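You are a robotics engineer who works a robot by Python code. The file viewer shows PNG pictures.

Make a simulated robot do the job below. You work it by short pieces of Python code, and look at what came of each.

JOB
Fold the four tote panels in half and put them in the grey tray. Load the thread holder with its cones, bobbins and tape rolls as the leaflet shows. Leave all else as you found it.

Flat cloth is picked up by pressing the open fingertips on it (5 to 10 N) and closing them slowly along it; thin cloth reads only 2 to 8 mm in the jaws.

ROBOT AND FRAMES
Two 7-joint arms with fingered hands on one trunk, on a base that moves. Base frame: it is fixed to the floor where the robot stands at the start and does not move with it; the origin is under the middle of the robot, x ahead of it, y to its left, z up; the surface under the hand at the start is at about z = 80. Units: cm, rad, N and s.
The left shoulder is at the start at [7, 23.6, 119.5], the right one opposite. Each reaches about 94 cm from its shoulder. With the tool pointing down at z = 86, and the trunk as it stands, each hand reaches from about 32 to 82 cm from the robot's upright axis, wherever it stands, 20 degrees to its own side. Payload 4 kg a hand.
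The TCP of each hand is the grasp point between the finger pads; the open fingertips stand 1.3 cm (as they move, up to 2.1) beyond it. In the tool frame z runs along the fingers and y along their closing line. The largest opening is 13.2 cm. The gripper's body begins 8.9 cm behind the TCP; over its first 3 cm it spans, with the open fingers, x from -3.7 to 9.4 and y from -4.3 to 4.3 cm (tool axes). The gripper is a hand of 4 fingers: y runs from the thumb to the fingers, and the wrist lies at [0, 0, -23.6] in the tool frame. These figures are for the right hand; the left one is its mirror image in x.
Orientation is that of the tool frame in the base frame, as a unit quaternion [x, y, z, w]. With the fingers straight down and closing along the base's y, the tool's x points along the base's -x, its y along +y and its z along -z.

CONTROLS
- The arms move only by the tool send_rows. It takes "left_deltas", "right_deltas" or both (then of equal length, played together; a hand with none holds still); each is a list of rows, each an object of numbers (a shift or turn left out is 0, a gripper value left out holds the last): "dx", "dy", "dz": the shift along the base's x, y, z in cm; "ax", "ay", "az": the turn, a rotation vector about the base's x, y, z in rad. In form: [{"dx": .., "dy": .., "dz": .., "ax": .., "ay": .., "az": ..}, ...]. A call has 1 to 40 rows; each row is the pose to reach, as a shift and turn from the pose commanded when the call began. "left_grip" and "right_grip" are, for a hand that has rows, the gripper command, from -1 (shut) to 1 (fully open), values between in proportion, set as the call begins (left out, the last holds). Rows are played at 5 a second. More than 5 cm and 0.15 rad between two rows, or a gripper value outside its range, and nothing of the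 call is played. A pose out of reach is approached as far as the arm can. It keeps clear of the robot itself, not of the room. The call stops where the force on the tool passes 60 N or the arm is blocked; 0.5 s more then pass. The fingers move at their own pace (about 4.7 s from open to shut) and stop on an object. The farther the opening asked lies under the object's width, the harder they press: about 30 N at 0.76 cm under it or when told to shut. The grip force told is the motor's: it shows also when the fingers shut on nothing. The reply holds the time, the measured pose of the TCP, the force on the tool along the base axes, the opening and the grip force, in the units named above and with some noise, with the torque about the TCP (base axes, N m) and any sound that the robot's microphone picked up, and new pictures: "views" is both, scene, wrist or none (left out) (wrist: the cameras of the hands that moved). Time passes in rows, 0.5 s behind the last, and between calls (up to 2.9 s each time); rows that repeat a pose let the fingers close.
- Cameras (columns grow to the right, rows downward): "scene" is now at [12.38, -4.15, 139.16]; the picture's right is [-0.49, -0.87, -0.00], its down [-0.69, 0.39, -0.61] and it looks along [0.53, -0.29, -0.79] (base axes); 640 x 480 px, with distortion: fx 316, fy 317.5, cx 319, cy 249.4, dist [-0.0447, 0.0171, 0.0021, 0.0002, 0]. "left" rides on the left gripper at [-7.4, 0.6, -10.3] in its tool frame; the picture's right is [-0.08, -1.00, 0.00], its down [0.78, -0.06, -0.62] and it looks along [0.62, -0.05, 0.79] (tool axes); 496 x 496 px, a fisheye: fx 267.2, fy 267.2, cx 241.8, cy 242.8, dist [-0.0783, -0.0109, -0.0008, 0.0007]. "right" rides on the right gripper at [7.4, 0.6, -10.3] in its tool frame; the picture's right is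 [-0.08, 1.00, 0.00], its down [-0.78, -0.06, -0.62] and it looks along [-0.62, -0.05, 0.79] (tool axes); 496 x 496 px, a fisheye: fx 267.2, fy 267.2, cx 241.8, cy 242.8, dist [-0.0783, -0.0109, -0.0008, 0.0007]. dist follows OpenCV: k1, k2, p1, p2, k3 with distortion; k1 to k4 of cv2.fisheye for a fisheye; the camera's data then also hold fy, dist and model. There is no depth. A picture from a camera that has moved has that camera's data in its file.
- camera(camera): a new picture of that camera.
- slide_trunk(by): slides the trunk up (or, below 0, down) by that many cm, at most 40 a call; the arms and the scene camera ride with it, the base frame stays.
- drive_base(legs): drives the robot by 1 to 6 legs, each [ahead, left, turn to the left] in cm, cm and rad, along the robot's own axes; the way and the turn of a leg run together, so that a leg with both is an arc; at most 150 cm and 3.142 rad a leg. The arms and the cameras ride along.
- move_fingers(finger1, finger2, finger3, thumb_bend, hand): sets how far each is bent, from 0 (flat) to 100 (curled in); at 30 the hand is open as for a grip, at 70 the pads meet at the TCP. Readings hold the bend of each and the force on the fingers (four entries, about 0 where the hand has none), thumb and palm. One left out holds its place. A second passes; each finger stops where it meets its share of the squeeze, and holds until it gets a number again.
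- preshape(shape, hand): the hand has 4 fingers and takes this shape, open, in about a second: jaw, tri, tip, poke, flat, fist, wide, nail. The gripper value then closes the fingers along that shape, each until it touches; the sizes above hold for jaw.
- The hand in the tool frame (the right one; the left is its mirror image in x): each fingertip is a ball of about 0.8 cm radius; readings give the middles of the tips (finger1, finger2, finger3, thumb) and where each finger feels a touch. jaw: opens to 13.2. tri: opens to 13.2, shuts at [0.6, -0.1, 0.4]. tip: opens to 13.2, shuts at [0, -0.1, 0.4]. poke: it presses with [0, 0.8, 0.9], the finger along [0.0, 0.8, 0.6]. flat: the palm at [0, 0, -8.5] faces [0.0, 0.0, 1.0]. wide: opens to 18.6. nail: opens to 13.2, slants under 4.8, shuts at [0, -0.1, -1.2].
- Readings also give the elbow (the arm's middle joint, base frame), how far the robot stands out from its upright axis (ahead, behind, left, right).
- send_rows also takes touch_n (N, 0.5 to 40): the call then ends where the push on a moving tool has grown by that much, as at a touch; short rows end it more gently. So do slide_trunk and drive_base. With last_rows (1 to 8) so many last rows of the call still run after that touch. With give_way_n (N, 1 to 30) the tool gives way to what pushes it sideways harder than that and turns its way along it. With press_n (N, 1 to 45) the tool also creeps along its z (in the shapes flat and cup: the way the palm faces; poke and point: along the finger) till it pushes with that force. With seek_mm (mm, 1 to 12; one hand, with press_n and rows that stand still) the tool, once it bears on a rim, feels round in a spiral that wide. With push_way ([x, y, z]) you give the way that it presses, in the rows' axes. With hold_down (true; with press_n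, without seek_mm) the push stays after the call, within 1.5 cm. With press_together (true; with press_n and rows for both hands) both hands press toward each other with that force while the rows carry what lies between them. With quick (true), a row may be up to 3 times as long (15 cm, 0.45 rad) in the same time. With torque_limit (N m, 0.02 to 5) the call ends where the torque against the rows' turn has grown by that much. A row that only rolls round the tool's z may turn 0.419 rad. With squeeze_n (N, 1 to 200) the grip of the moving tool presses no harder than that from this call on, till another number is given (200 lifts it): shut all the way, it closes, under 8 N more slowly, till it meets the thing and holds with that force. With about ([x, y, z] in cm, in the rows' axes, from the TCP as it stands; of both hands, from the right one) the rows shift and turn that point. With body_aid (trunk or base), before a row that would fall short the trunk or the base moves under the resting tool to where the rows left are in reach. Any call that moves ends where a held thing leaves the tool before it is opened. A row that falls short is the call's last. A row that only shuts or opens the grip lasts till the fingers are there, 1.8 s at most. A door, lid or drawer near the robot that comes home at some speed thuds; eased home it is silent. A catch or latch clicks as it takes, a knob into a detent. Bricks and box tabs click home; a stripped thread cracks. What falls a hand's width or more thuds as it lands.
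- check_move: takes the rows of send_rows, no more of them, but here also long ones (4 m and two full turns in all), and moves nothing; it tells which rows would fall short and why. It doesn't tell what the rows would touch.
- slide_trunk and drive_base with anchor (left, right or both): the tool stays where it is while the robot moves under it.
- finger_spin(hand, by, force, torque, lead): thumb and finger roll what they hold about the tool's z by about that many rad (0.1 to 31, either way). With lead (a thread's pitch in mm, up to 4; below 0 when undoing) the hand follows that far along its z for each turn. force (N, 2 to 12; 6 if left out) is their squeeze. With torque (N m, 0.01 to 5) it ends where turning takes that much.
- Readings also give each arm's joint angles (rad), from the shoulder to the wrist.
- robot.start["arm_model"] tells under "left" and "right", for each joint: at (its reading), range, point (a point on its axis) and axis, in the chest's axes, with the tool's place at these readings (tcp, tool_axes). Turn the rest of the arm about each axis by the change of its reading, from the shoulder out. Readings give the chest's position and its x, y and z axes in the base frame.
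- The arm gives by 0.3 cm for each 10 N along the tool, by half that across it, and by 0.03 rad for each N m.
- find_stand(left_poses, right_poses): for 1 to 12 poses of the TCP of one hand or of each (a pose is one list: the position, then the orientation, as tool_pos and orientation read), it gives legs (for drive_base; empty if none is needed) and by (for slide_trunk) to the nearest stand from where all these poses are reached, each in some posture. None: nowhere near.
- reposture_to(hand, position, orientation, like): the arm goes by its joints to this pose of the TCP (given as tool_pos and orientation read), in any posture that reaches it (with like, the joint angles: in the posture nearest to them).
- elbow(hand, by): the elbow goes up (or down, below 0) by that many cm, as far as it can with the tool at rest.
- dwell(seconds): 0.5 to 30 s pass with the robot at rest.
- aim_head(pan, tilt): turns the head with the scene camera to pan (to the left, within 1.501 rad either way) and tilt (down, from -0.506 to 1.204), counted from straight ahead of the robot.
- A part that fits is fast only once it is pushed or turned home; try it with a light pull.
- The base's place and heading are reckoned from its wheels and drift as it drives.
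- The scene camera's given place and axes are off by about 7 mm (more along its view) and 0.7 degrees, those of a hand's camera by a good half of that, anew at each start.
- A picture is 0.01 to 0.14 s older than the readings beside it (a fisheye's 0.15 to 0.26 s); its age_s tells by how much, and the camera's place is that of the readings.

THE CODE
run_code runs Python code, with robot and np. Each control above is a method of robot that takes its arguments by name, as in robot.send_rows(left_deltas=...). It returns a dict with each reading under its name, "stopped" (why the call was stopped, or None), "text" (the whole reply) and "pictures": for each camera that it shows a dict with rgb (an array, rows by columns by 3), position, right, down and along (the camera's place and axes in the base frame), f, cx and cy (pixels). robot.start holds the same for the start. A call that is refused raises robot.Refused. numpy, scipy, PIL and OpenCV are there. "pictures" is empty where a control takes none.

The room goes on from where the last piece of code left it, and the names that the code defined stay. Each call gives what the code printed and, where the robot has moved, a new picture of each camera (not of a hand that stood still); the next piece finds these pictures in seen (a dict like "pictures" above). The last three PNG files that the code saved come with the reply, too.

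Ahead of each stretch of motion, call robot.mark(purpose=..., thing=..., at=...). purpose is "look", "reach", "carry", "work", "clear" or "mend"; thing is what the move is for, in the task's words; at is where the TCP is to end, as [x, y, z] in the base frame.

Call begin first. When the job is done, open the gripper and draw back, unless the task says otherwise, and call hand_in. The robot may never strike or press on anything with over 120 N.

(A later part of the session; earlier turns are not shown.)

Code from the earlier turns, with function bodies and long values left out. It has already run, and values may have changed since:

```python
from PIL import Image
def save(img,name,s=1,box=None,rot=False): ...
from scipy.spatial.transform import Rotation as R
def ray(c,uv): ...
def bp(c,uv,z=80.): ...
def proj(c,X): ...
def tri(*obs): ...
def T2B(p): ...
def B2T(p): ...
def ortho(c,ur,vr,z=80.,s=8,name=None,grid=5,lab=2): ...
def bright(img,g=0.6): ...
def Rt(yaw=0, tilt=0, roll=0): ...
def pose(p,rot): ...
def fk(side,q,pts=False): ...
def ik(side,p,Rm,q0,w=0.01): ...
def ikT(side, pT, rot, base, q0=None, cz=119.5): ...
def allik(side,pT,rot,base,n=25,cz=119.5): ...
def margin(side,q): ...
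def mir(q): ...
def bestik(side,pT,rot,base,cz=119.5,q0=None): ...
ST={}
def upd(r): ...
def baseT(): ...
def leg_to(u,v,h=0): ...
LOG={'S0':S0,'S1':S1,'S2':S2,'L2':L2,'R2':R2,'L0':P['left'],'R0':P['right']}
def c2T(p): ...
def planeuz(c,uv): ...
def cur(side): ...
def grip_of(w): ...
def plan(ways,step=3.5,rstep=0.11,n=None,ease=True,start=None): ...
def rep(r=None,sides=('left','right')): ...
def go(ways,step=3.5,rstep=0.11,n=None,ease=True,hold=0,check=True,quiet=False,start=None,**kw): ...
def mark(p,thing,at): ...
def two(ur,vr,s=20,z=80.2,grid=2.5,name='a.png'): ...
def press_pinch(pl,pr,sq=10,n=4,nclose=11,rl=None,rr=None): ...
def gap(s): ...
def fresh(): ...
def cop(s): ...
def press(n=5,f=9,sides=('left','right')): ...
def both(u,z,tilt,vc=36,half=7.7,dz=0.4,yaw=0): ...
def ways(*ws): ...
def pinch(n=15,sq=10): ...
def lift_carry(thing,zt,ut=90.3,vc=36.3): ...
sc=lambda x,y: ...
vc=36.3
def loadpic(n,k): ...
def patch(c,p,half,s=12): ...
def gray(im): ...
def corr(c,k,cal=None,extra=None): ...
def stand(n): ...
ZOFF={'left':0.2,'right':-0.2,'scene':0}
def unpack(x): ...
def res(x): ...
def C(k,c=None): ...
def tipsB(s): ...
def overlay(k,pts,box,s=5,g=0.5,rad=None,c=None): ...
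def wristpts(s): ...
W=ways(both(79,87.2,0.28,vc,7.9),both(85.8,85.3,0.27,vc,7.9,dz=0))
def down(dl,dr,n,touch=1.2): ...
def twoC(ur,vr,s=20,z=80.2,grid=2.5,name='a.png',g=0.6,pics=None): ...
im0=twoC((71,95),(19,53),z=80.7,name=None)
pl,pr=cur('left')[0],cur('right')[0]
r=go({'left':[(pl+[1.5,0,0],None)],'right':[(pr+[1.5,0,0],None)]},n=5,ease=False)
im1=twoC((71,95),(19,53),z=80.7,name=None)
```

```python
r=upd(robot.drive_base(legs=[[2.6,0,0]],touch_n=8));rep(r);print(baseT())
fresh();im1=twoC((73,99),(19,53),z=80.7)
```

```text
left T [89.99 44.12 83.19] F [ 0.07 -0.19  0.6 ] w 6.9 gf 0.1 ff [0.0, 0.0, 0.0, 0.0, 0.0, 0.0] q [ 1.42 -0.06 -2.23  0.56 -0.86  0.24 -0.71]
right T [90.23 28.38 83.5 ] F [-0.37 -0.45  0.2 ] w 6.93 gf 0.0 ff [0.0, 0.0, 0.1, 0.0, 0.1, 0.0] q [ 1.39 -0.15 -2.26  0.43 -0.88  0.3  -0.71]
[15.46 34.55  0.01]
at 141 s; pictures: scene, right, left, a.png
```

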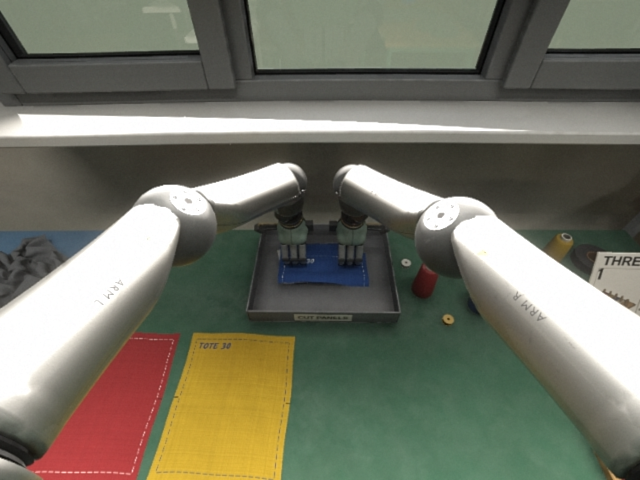

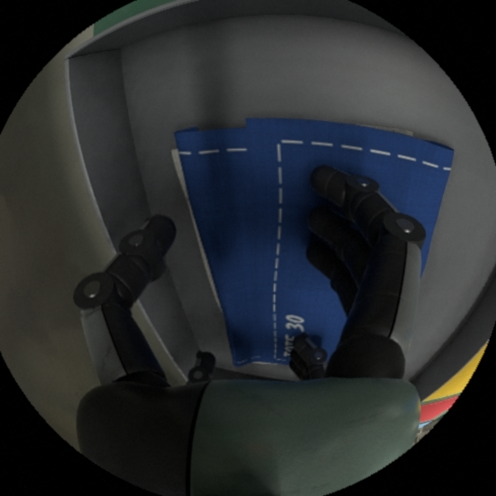

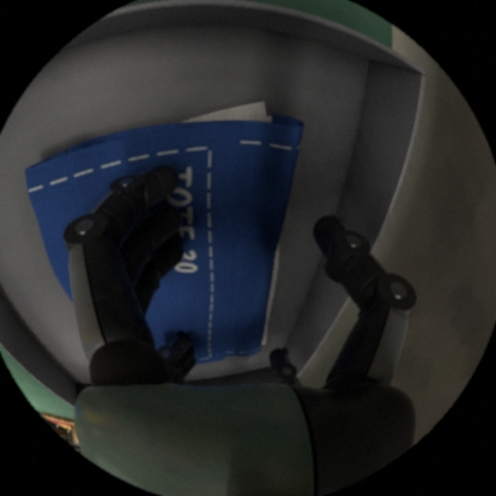

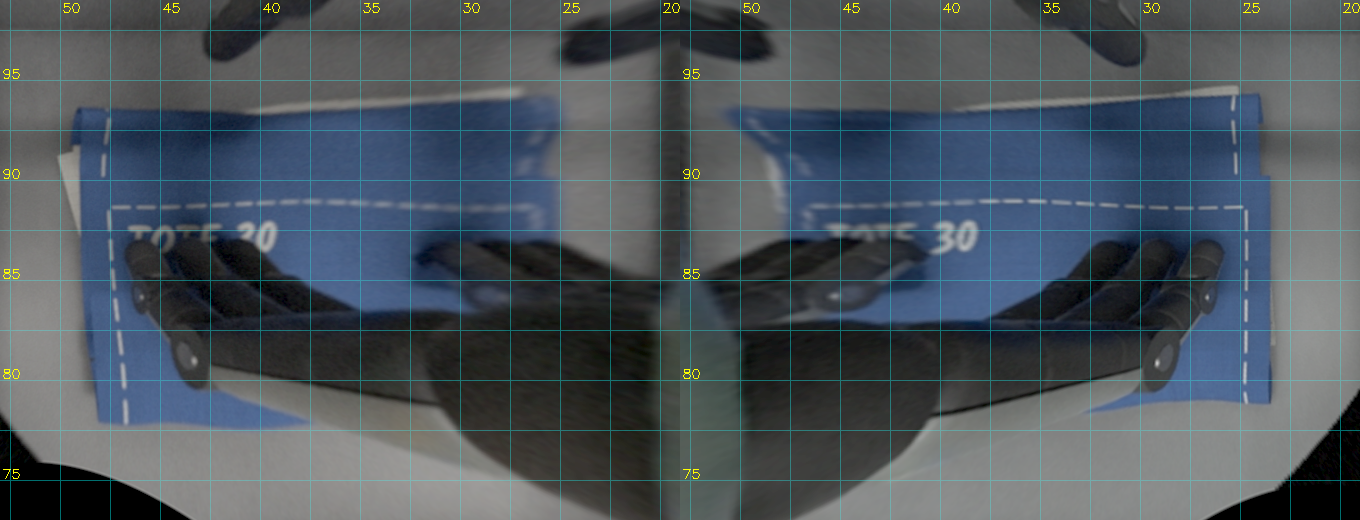

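```python
mark('mend','blue tote panel',[80,34,83])
pl,pr=cur('left')[0],cur('right')[0]
r=go({'left':[(pl+[0,0,2.2],None),([83.4,41.4,85.3],None),([82.95,41.2,83.5],None)],'right':[(pr+[0,0,2.2],None),([84.3,26.9,85.6],None),([83.9,26.8,83.8],None)]},step=2.0)
fresh();twoC((73,99),(19,53),z=80.7,name='b.png')
r=down(0.8,0.8,6,1.0)
print(B2T(tipsB('left')),B2T(tipsB('right')))
```

```text
> left joints allow a turn about the tool's z of: [2.793, -6.283]
  > right joints allow a turn about the tool's z of: [6.283, -2.793]
left T [82.95 41.26 83.55] F [-0.18 -0.39  1.1 ] w 6.9 gf 0.1 ff [0.0, 0.0, 0.0, 0.0, 0.0, 0.0] q [ 1.5   0.11 -2.1   1.07 -0.92 -0.05 -0.52]
right T [83.74 26.81 83.88] F [-0.39 -0.68 -0.1 ] w 6.93 gf 0.1 ff [0.0, 0.1, 0.0, 0.0, 0.1, 0.0] q [ 1.5   0.15 -2.09  1.08 -0.92 -0.05 -0.56]
stopped in row 6 (right hand): the force on the tool changed by as much as was asked; the commanded pose now lies on the row's line, as far along as the tool got
left tips z [80.8  80.76 80.62] F [-0.54  0.01  0.8 ]
right tips z [80.66 80.69 80.74] F [-0.46 -0.49  0.7 ]
[[78.93 43.5  81.6 ]
 [79.07 41.18 81.56]
 [78.97 38.87 81.42]
 [87.35 41.25 83.98]] [[79.83 24.6  81.46]
 [79.8  26.91 81.49]
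 [79.87 29.11 81.54]
 [88.19 26.81 83.99]]
at 146 s; pictures: scene, right, left, b.png
```

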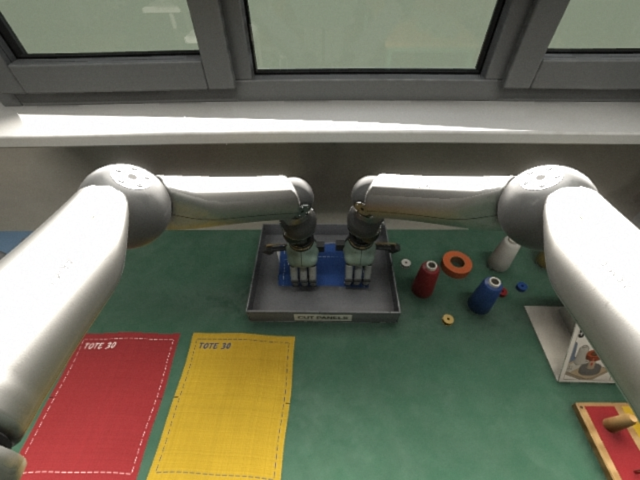

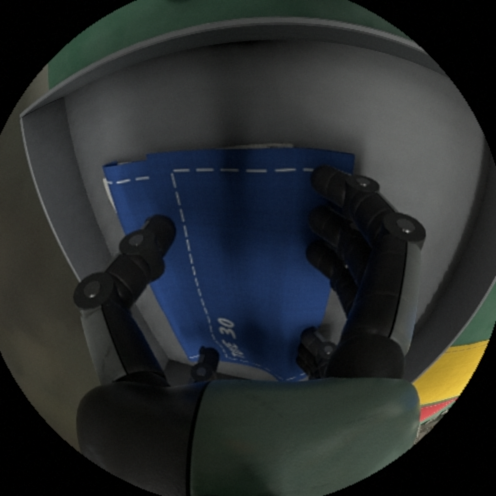

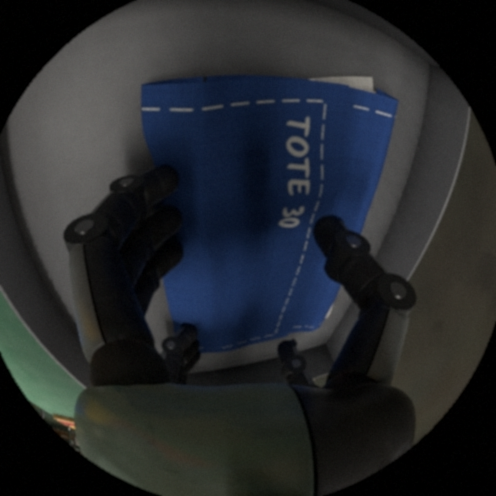

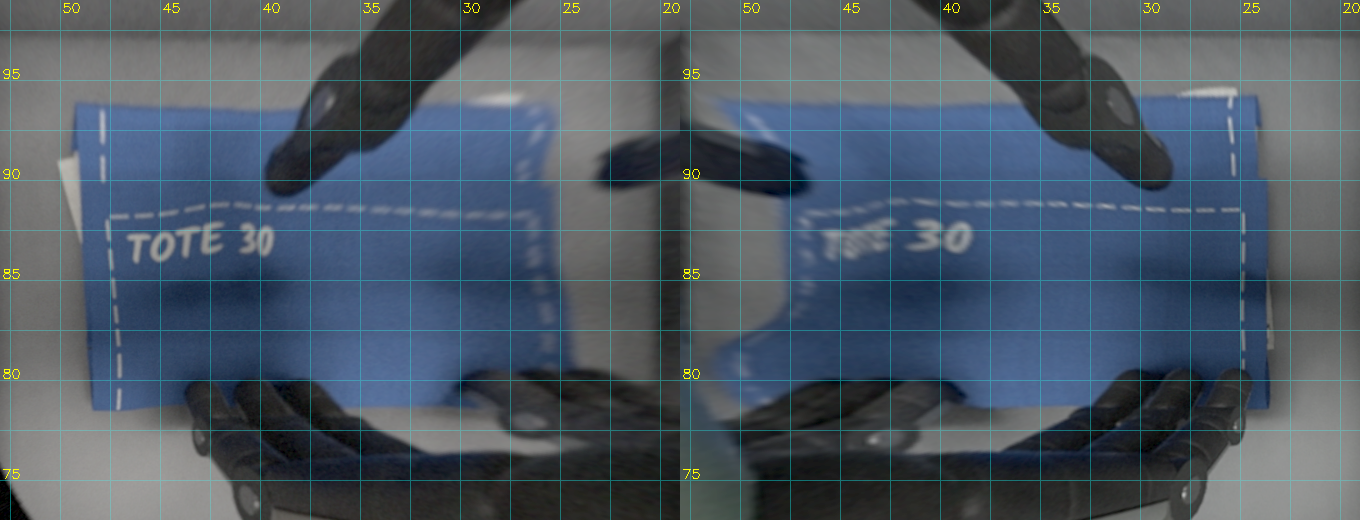

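```python
pl=cur('left')[0]
r=go({'left':[(pl+[0.35,0,-0.3],None)]},n=4,ease=False,touch_n=1.0)
pl,pr=cur('left')[0],cur('right')[0]
r=go({'left':[(pl+[-3.5,0,-0.03],None)],'right':[(pr+[-3.5,0,-0.05],None)]},n=9,ease=False)
fresh();twoC((71,97),(19,53),z=80.7,name='a.png')
```

```text
STOPPED: stopped in row 4 (left hand): the force on the tool changed by as much as was asked; the commanded pose now lies on the row's line, as far along as the tool got
  > left joints allow a turn about the tool's z of: [2.793, -6.283]
  > stopped in row 4 (left hand): the force on the tool changed by as much as was asked; the commanded pose now lies on the row's line, as far along as the tool got
left T [83.17 41.25 82.84] F [-0.19 -0.07  1.6 ] w 6.9 gf 0.1 ff [0.1, 0.0, 0.1, 0.1, 0.0, 0.0] q [ 1.48  0.09 -2.11  1.04 -0.91 -0.04 -0.54]
  > left joints allow a turn about the tool's z of: [2.793, -6.283]
  > right joints allow a turn about the tool's z of: [6.283, -2.793]
left T [79.68 41.27 82.8 ] F [-0.16  0.15  0.8 ] w 6.9 gf 0.2 ff [0.0, 0.1, 0.0, 0.0, 0.0, 0.0] q [ 1.5   0.16 -2.09  1.23 -0.92 -0.14 -0.46]
right T [80.29 26.87 83.33] F [-0.26 -0.74  0.1 ] w 6.9 gf 0.2 ff [0.0, 0.1, 0.0, 0.0, 0.1, 0.0] q [ 1.5   0.21 -2.07  1.25 -0.93 -0.15 -0.49]
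at 149 s; pictures: scene, right, left, a.png
```

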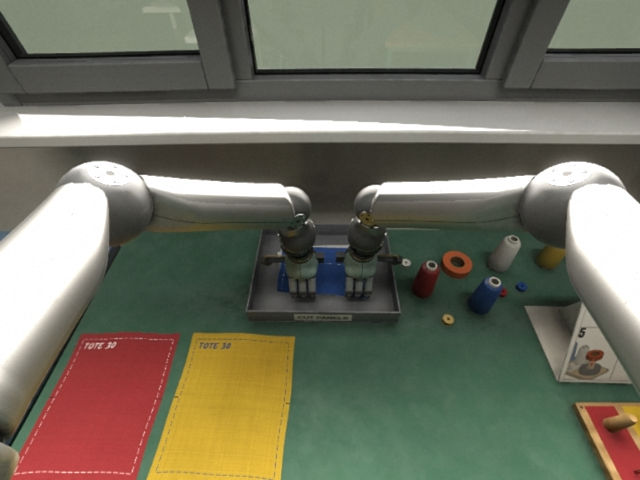

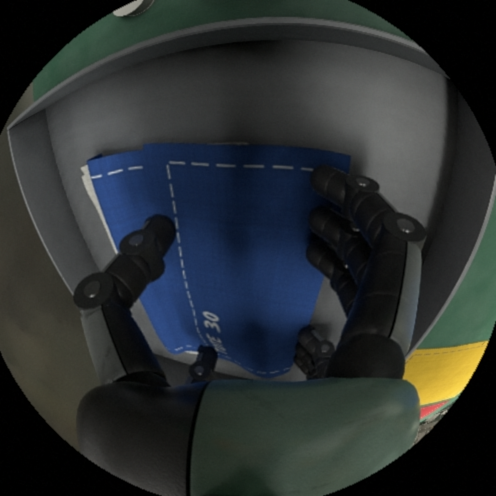

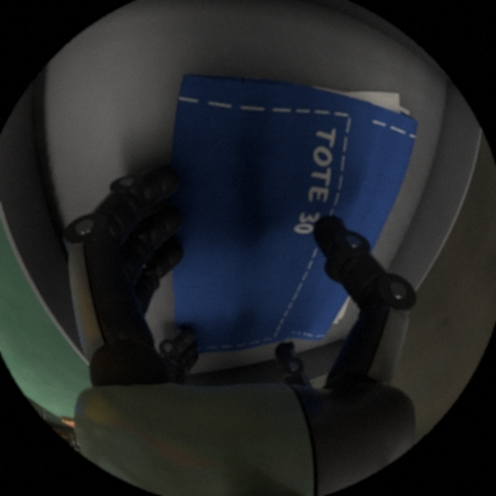

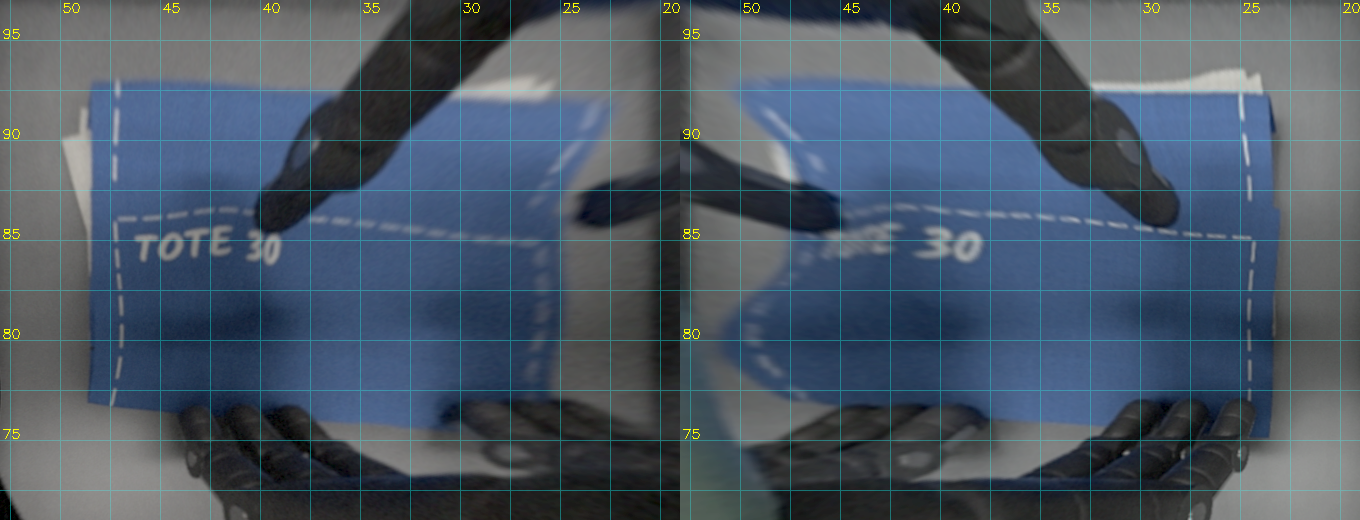

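```python
pl=cur('left')[0]
r=go({'left':[(pl+[0.3,0.3,1.6],None),([81.7,42.3,84.5],None),([81.75,42.4,83.4],None)]},step=1.3,quiet=True)
r=down(0.7,0,5,1.3)
pl=cur('left')[0]
r=go({'left':[(pl+[-2.7,0,-0.05],None)]},n=8,ease=False)
fresh();twoC((71,97),(19,53),z=80.7,name='a.png')
```

```text
stopped in row 5 (left hand): the force on the tool changed by as much as was asked; the commanded pose now lies on the row's line, as far along as the tool got
left tips z [80.7  80.67 80.52] F [-0.37 -0.45  1.7 ]
right tips z [80.64 80.68 80.73] F [-0.04 -0.76  0.  ]
  > left joints allow a turn about the tool's z of: [2.793, -6.283]
left T [79.05 42.34 82.8 ] F [-0.02 -0.22  1.6 ] w 6.87 gf 0.0 ff [0.0, 0.0, 0.0, 0.0, 0.2, 0.1] q [ 1.5   0.2  -2.08  1.28 -0.93 -0.17 -0.46]
at 155 s; pictures: scene, left, a.png
```

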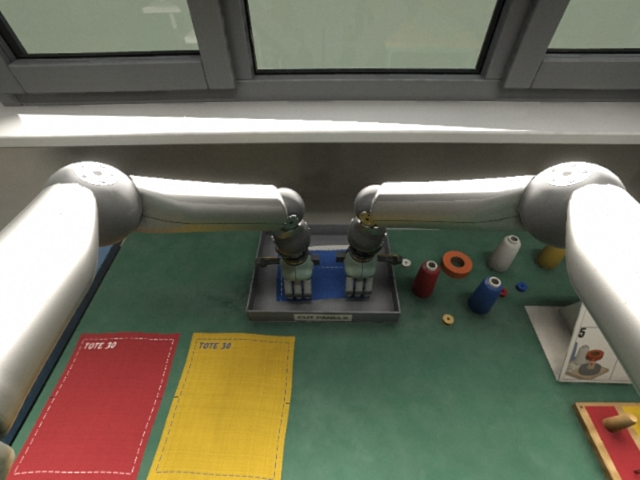

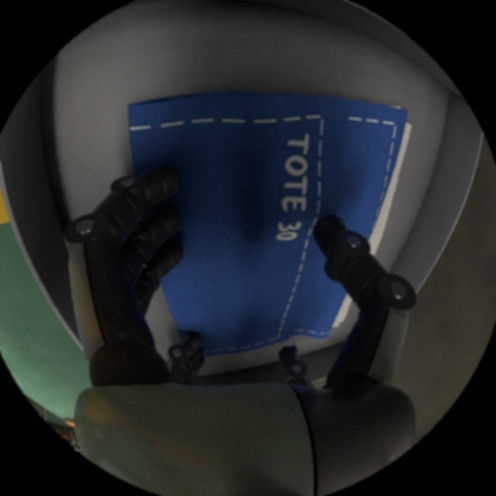

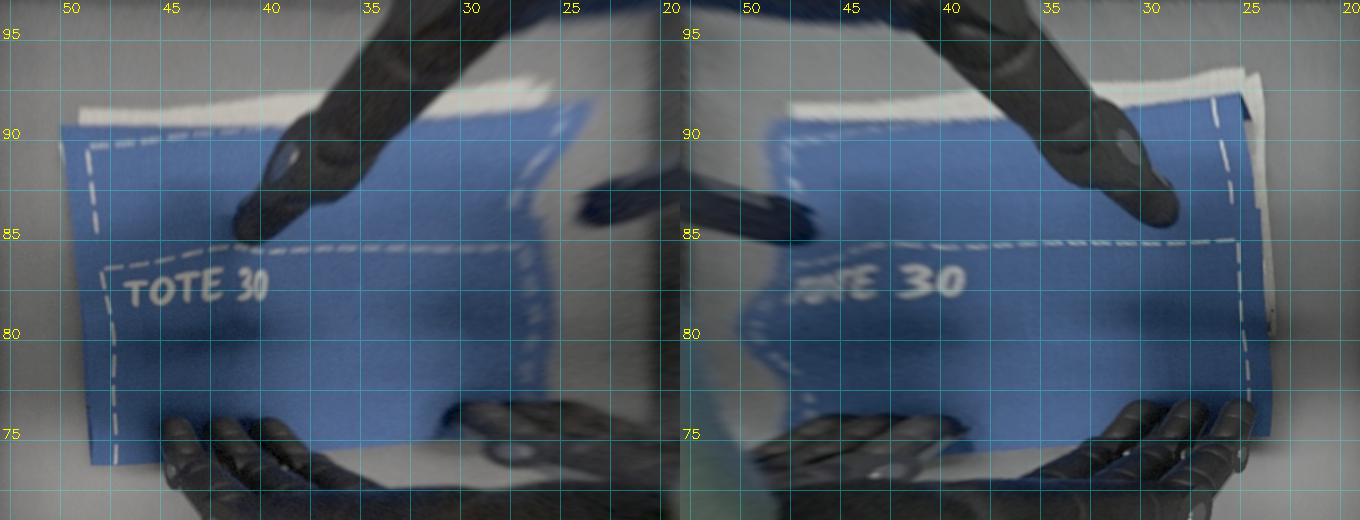

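```python
CAMT={'right':dict(position=np.array([7.4,0.6,-10.3]),right=np.array([-0.08,1.0,0.0]),down=np.array([-0.78,-0.06,-0.62]),along=np.array([-0.62,-0.05,0.79]))}
def camtool(s):
    c=C(s);Rm=R.from_quat(ST[s+'_orientation']).as_matrix();o=dict(c)
    o['position']=Rm.T@(c['position']-np.array(ST[s+'_tool_pos'])-[0,0,ZOFF[s]])
    for k in('right','down','along'): o[k]=Rm.T@c[k]
    return o
ct=camtool('right');print(ct['position'],ct['along'])
def onx(c,uv,x):
    d=ray(c,uv);return c['position']+d*(x-c['position'][0])/d[0]
for nm,f,t in (('13.2',[(399,188),(414,227)],[(103,243),(97,288)]),('7',[(363,184),(405,228)],[(135,242),(91,291)]),('4.5',[(342,182),(390,222)],[(154,239),(104,286)]),('0.5',[(283,179),(342,216)],[(188,236),(127,279)])):
    print(nm,'finger DIP,PIP',[onx(ct,p,3.2)[1:] for p in f],'thumb',[onx(ct,p,1.0)[1:] for p in t])
print('rim',B2T(bp(C('scene'),[(300,312),(340,312),(247,312)],84.7)))
```

```text
[  7.42   0.69 -10.5 ] [-0.62 -0.04  0.78]
13.2 finger DIP,PIP [array([ 6.69, -2.19]), array([ 5.79, -4.85])] thumb [array([-6.36, -1.74]), array([-5.38, -4.63])]
7 finger DIP,PIP [array([ 5.05, -1.93]), array([ 5.38, -4.88])] thumb [array([-4.51, -1.84]), array([-5.62, -4.8 ])]
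4.5 finger DIP,PIP [array([ 4.19, -1.78]), array([ 4.95, -4.54])] thumb [array([-3.59, -1.72]), array([-5.07, -4.51])]
0.5 finger DIP,PIP [array([ 1.93, -1.43]), array([ 3.39, -4.13])] thumb [array([-2.04, -1.67]), array([-4.11, -4.13])]
rim [[68.28 41.04 84.7 ]
 [68.33 31.49 84.7 ]
 [68.18 53.76 84.7 ]]
at 155 s; pictures: none, as the robot has not moved
```

```python
mark('mend','blue tote panel',[75.6,36,82])
pl,pr=cur('left')[0],cur('right')[0]
rl,rr=Rt(np.pi+0.08,0.02),Rt(np.pi+0.08,0.03)
r=go({'left':[(pl+[-0.3,0,2.2],None),([75.4,43.8,85],rl),([74.9,44.0,82.1],rl)],'right':[(pr+[-0.3,0,2.2],None),([76.8,27.9,85.4],rr),([76.3,28.0,82.5],rr)]},step=1.1,left_grip=grip_of(3.6),right_grip=grip_of(3.6))
r=press(6,4.5)
```

```text
> left joints allow a turn about the tool's z of: [2.793, -3.84]
  > right joints allow a turn about the tool's z of: [4.014, -2.618]
left T [74.84 44.09 82.  ] F [-0.32 -0.01  1.1 ] w 3.6 gf 0.0 ff [0.0, 0.0, 0.1, 0.1, 0.0, 0.1] q [ 1.47  0.2  -2.04  1.19 -1.07  0.06 -0.46]
right T [76.32 27.99 82.54] F [-0.32 -0.86 -0.2 ] w 3.65 gf 0.2 ff [0.0, 0.0, 0.0, 0.1, 0.0, 0.1] q [ 1.49  0.13 -2.06  1.11 -1.06  0.11 -0.61]
left [74.89 44.11 81.59] [-0.13  0.06  2.5 ] cop [-1.38  1.57]
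right [76.31 28.05 82.07] [-1.04 -1.23  4.2 ] cop [0.61 3.03]
at 158 s; pictures: scene, right, left
```

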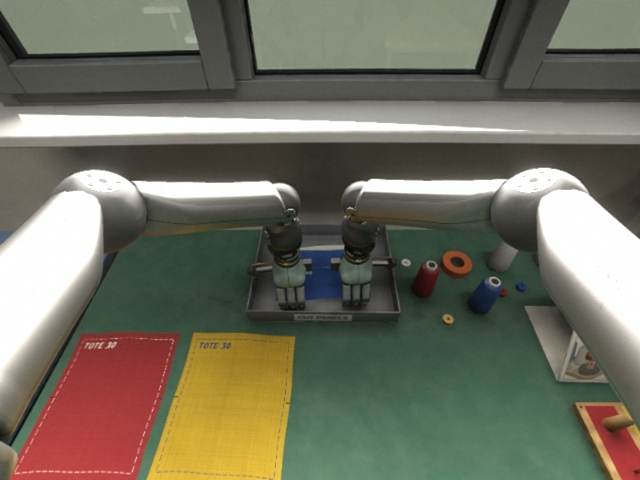

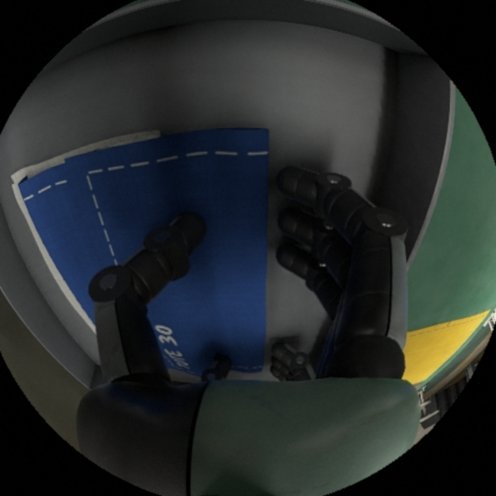

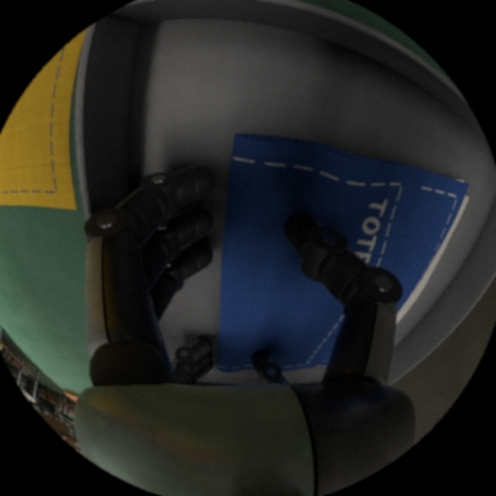

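```python
r=upd(robot.send_rows(left_deltas=[{}]*9,right_deltas=[{}]*9,press_n=5,left_grip=-1,right_grip=-1,squeeze_n=10));rep(r)
print(ST['left_fingertips'],ST['right_fingertips'],gap('left'),gap('right'))
fresh()
save(bright(seen['right'],0.4),'a.png',4,(60,100,350,390));save(bright(seen['left'],0.4),'b.png',4,(150,100,440,390))
```

```text
> left joints allow a turn about the tool's z of: [2.793, -3.84]
  > right joints allow a turn about the tool's z of: [4.014, -2.618]
left T [74.94 44.   81.65] F [-0.04 -1.61  5.  ] w 0.0 gf 9.9 ff [0.0, 0.1, 0.0, 0.0, 0.0, 0.0] q [ 1.46  0.2  -2.04  1.18 -1.06  0.06 -0.47]
right T [76.33 28.13 82.13] F [-0.24  1.51  4.3 ] w 0.0 gf 9.7 ff [0.0, 0.0, 0.1, 0.0, 0.0, 0.1] q [ 1.48  0.13 -2.07  1.09 -1.05  0.11 -0.62]
[[-2.37, -0.03, 0.43], [-0.02, 0.72, 0.65], [2.31, 0.08, 0.36], [-0.02, -1.24, 0.34]] [[2.27, 0.23, 0.43], [-0.02, 0.61, 0.61], [-2.34, 0.22, 0.5], [-0.02, -1.19, 0.41]] 1.98 1.81
at 163 s; pictures: scene, right, left, a.png, b.png
```

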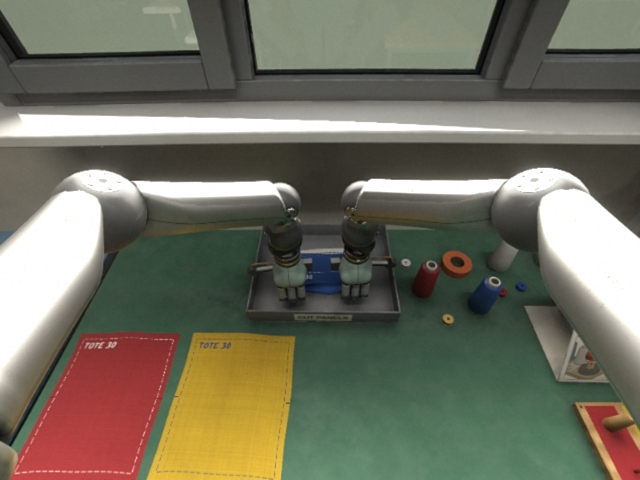

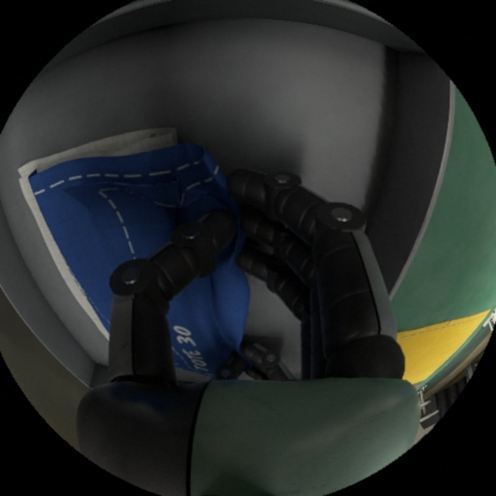

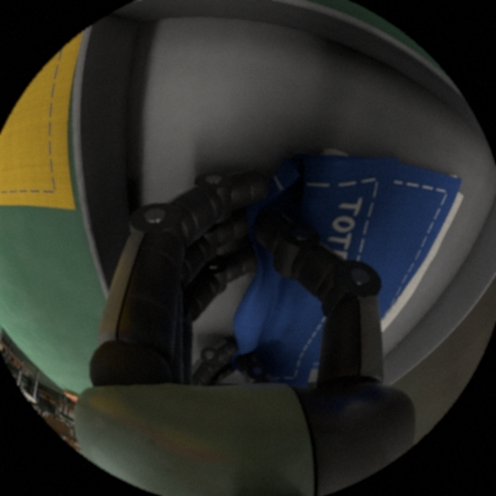

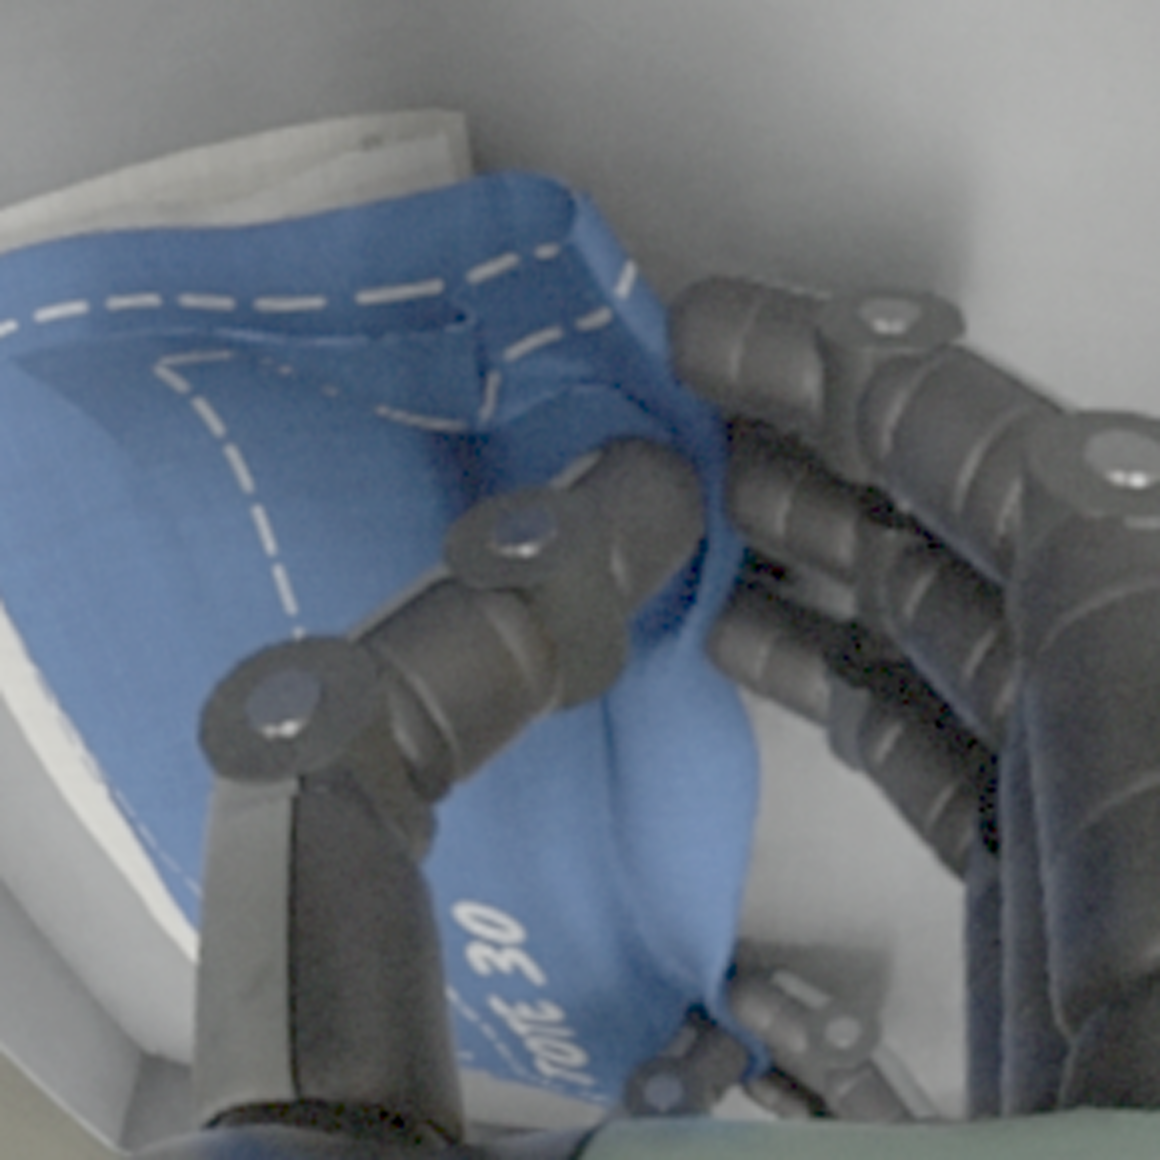

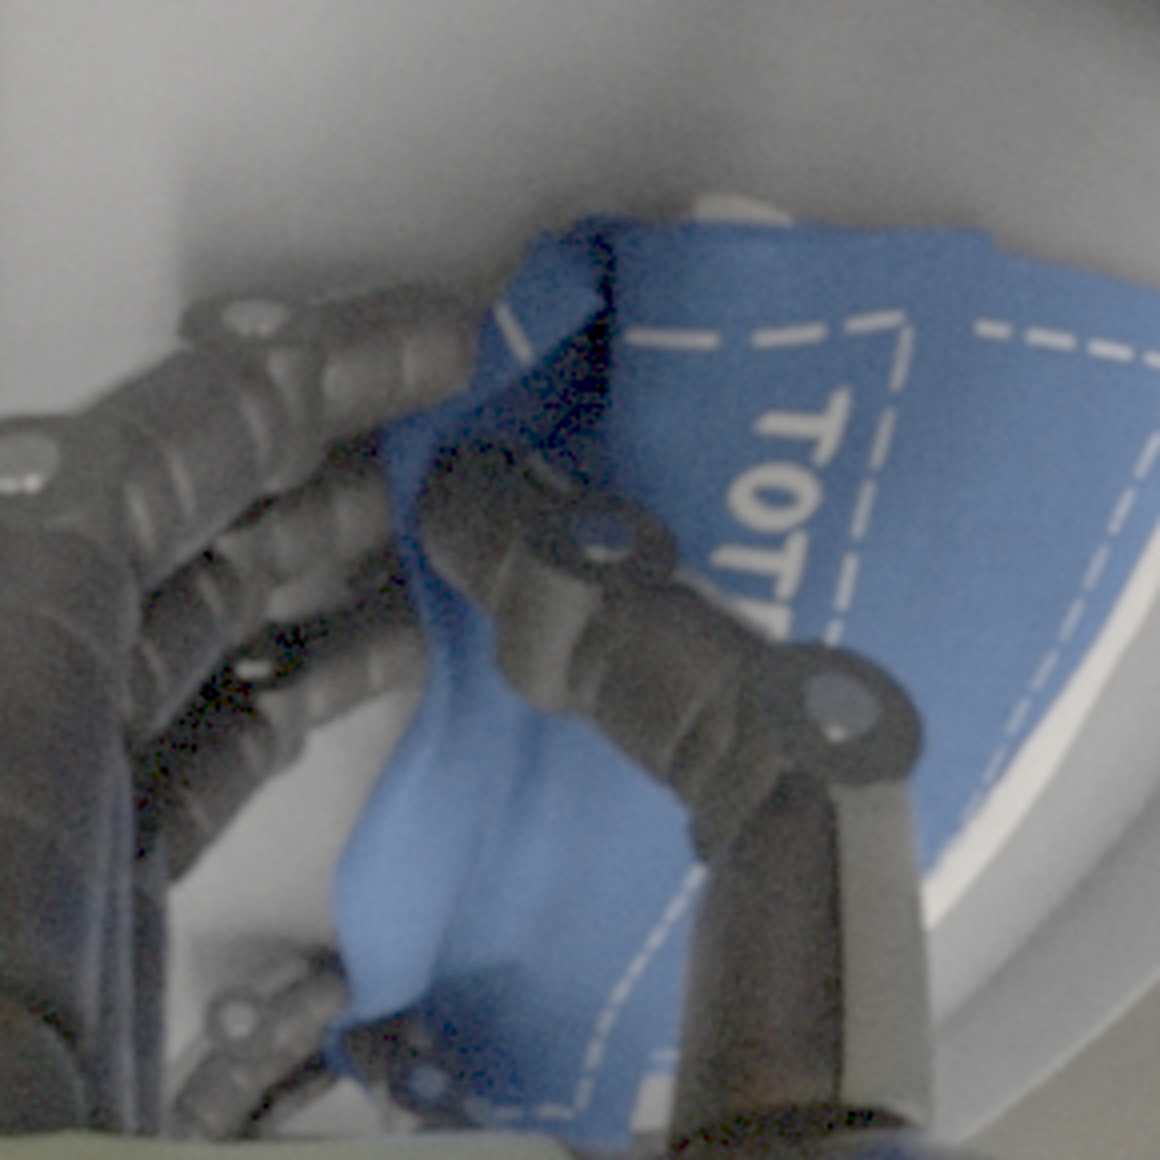

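```python
mark('mend','blue tote panel',[80,36,92])
pl,pr=cur('left')[0],cur('right')[0]
W=ways(both(75.8,84.2,0.05,36.05,7.5,yaw=-0.085),both(77,88.5,0.2,36.1,7.5,yaw=-0.08),both(79.5,92.2,0.35,36.2,7.5,yaw=-0.07))
r=go(W,step=1.2);print(gap('left'),gap('right'))
fresh()
save(bright(seen['right'],0.4),'a.png',2.4);save(bright(seen['left'],0.4),'b.png',2.4);save(bright(seen['scene'],0.6),'c.png',7,(240,200,410,320))
```

```text
> left joints allow a turn about the tool's z of: [2.967, -3.491]
  > right joints allow a turn about the tool's z of: [3.665, -2.793]
left T [78.91 43.75 92.02] F [-0.36 -0.77  0.9 ] w 0.0 gf 9.7 ff [0.1, 0.0, 0.1, 0.0, 0.0, 0.0] q [ 1.64  0.34 -1.97  1.53 -1.06 -0.25 -0.31]
right T [80.   28.61 92.35] F [-0.46 -0.49 -0.2 ] w 0.0 gf 10.6 ff [0.0, 0.1, 0.1, 0.0, 0.0, 0.0] q [ 1.65  0.26 -2.    1.46 -1.06 -0.21 -0.43]
1.9 1.86
at 166 s; pictures: scene, right, left, a.png, b.png, c.png
```

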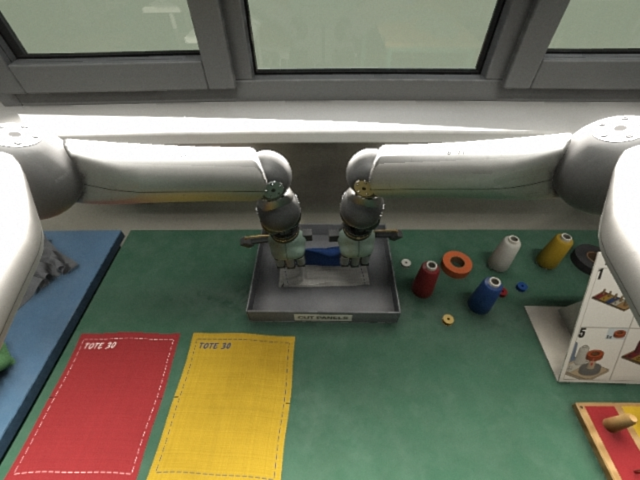

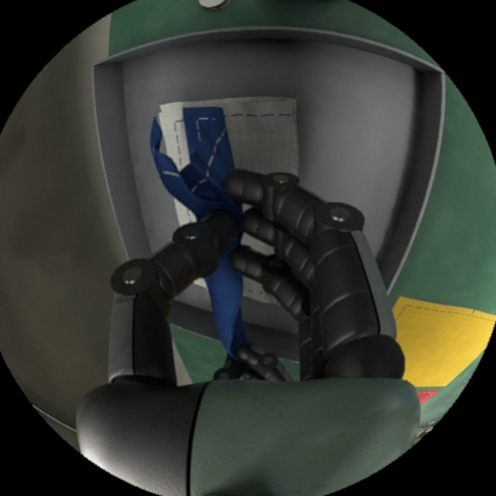

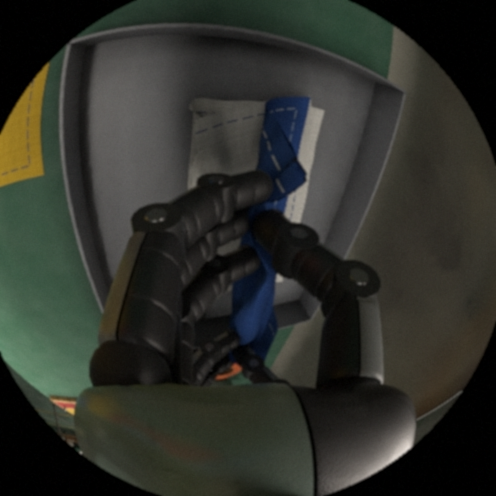

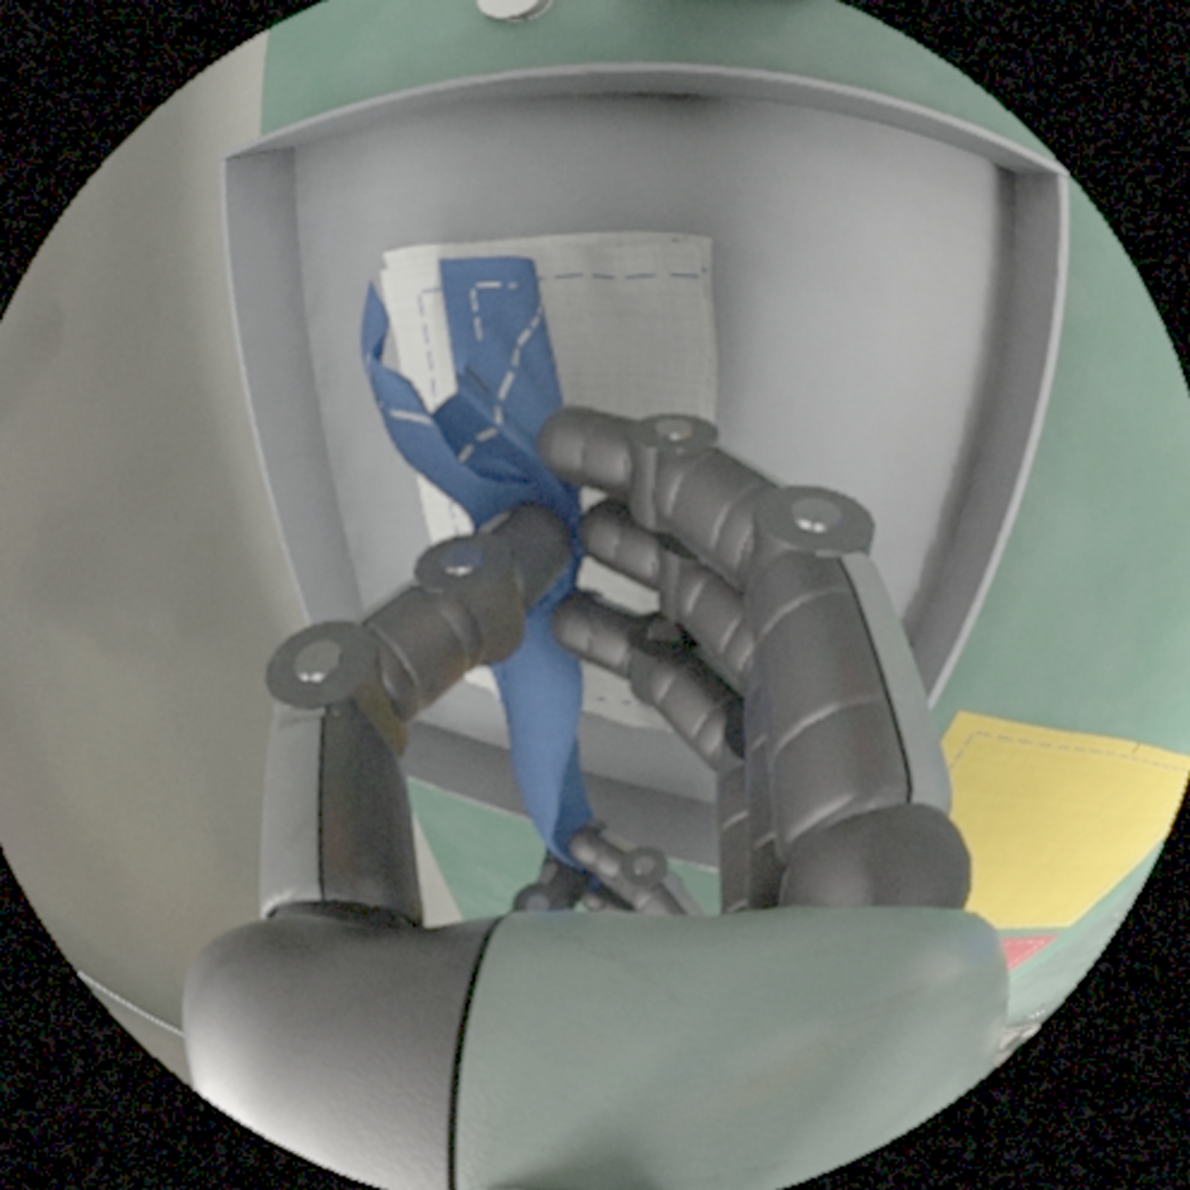

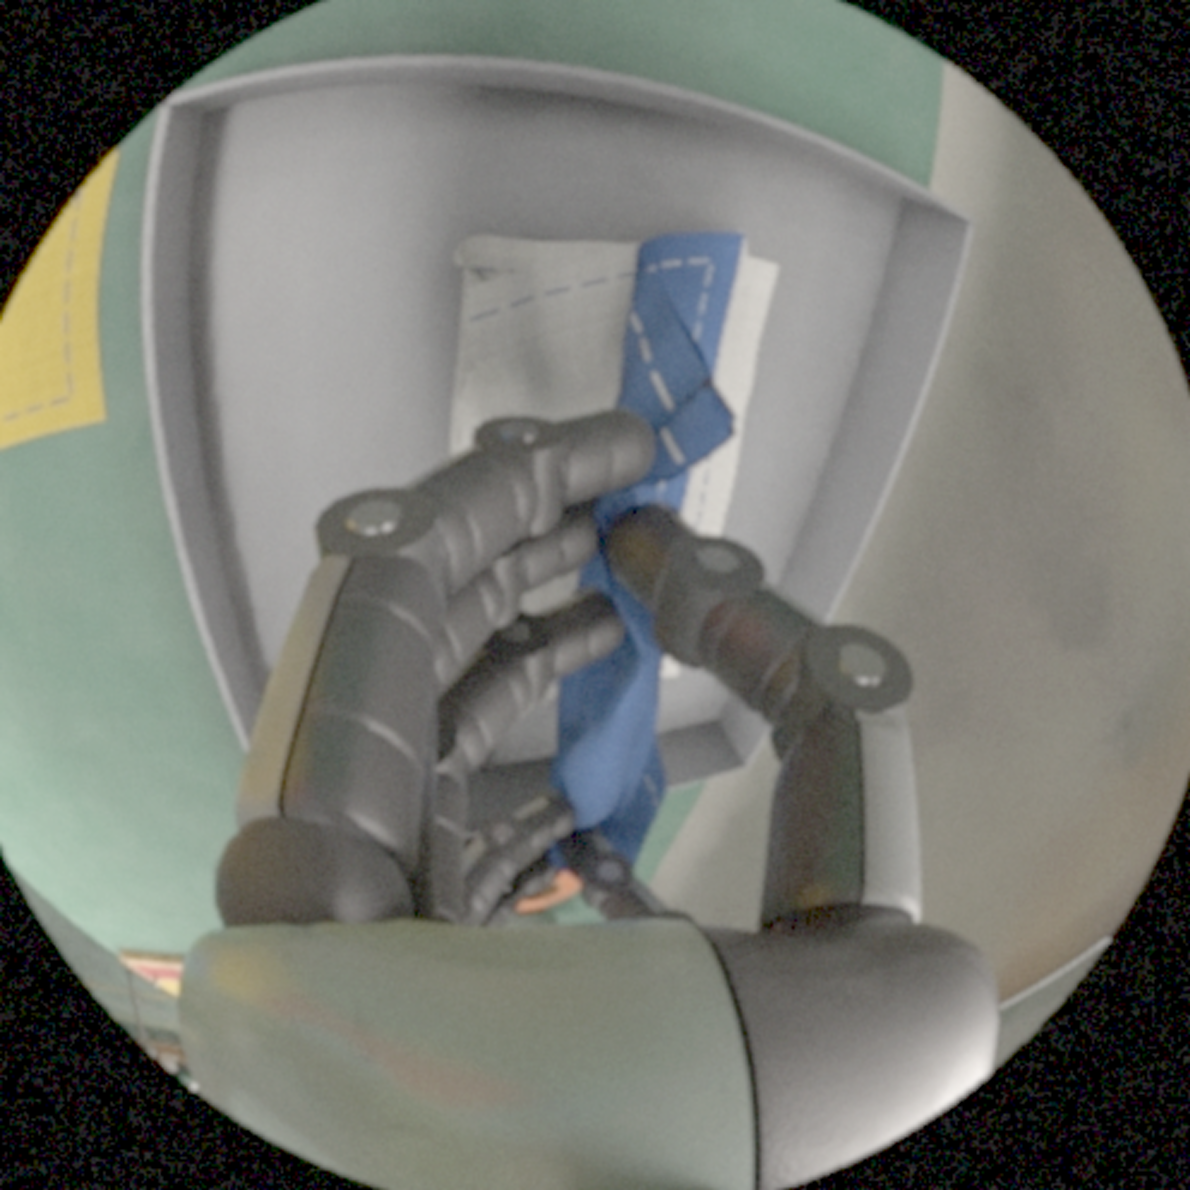

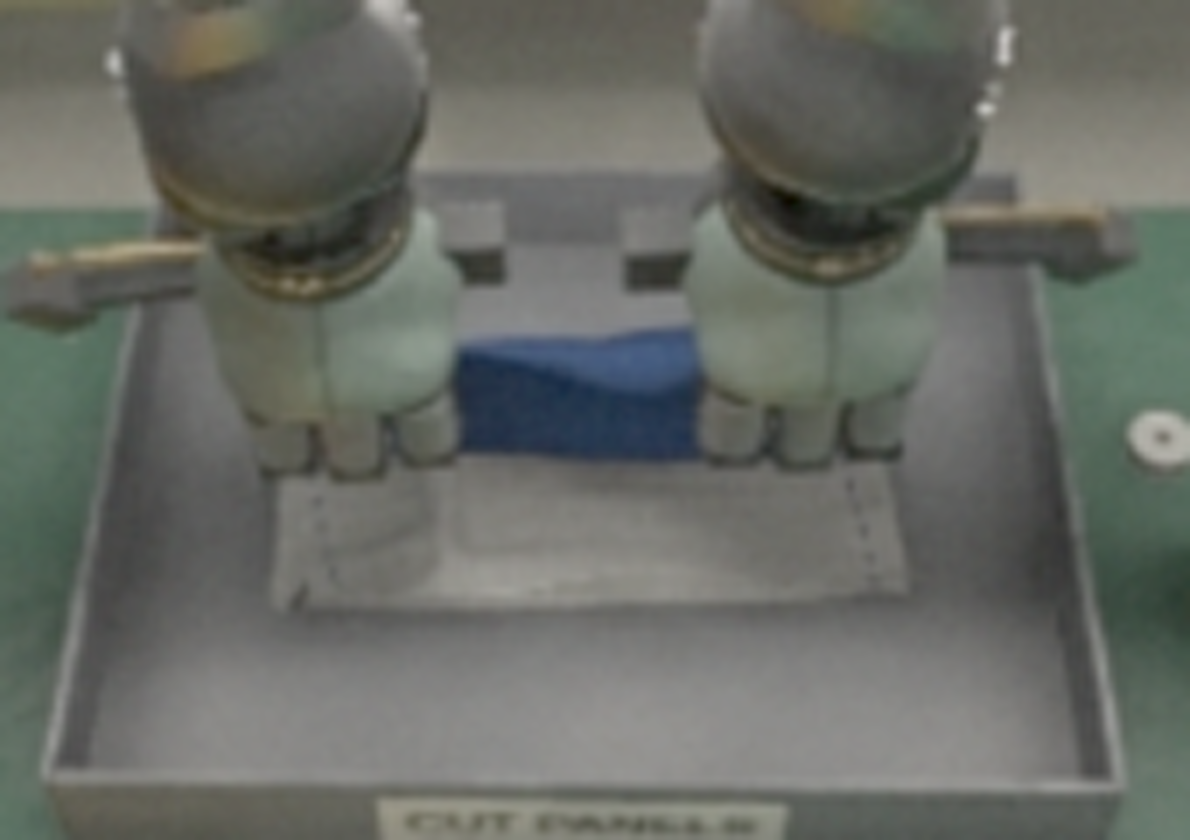

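```python
save(bright(seen['right'],0.4),'a.png',7,(130,85,290,260));save(bright(seen['left'],0.4),'b.png',7,(220,85,340,260))
save(bright(seen['left'],0.35),'c.png',7,(190,250,320,390))
Ra,La=C('right'),C('left')
print('bottom corners',B2T(bp(Ra,(183,108),80.9)),B2T(bp(La,(310,98),80.9)))
print('white',B2T(bp(Ra,[(160,105),(297,99)],80.6)),B2T(bp(La,[(325,109),(190,103)],80.6)))
for z in (82,84,86,88,90): print(z,B2T(bp(Ra,(155,117),z)),B2T(bp(Ra,(152,148),z)),B2T(bp(La,(296,158),z)))
```

```text
bottom corners [89.57 24.51 80.9 ] [88.73 49.93 80.9 ]
white [[92.44 24.05 80.6 ]
 [79.33 23.38 80.6 ]] [[90.99 49.13 80.6 ]
 [77.98 48.14 80.6 ]]
82 [92.1  25.05 82.  ] [92.9  28.33 82.  ] [87.94 43.9  82.  ]
84 [90.52 24.67 84.  ] [91.25 27.62 84.  ] [86.55 44.65 84.  ]
86 [88.94 24.29 86.  ] [89.59 26.91 86.  ] [85.15 45.39 86.  ]
88 [87.37 23.91 88.  ] [87.93 26.21 88.  ] [83.76 46.14 88.  ]
90 [85.79 23.53 90.  ] [86.27 25.5  90.  ] [82.36 46.88 90.  ]
at 166 s; pictures: a.png, b.png, c.png
```

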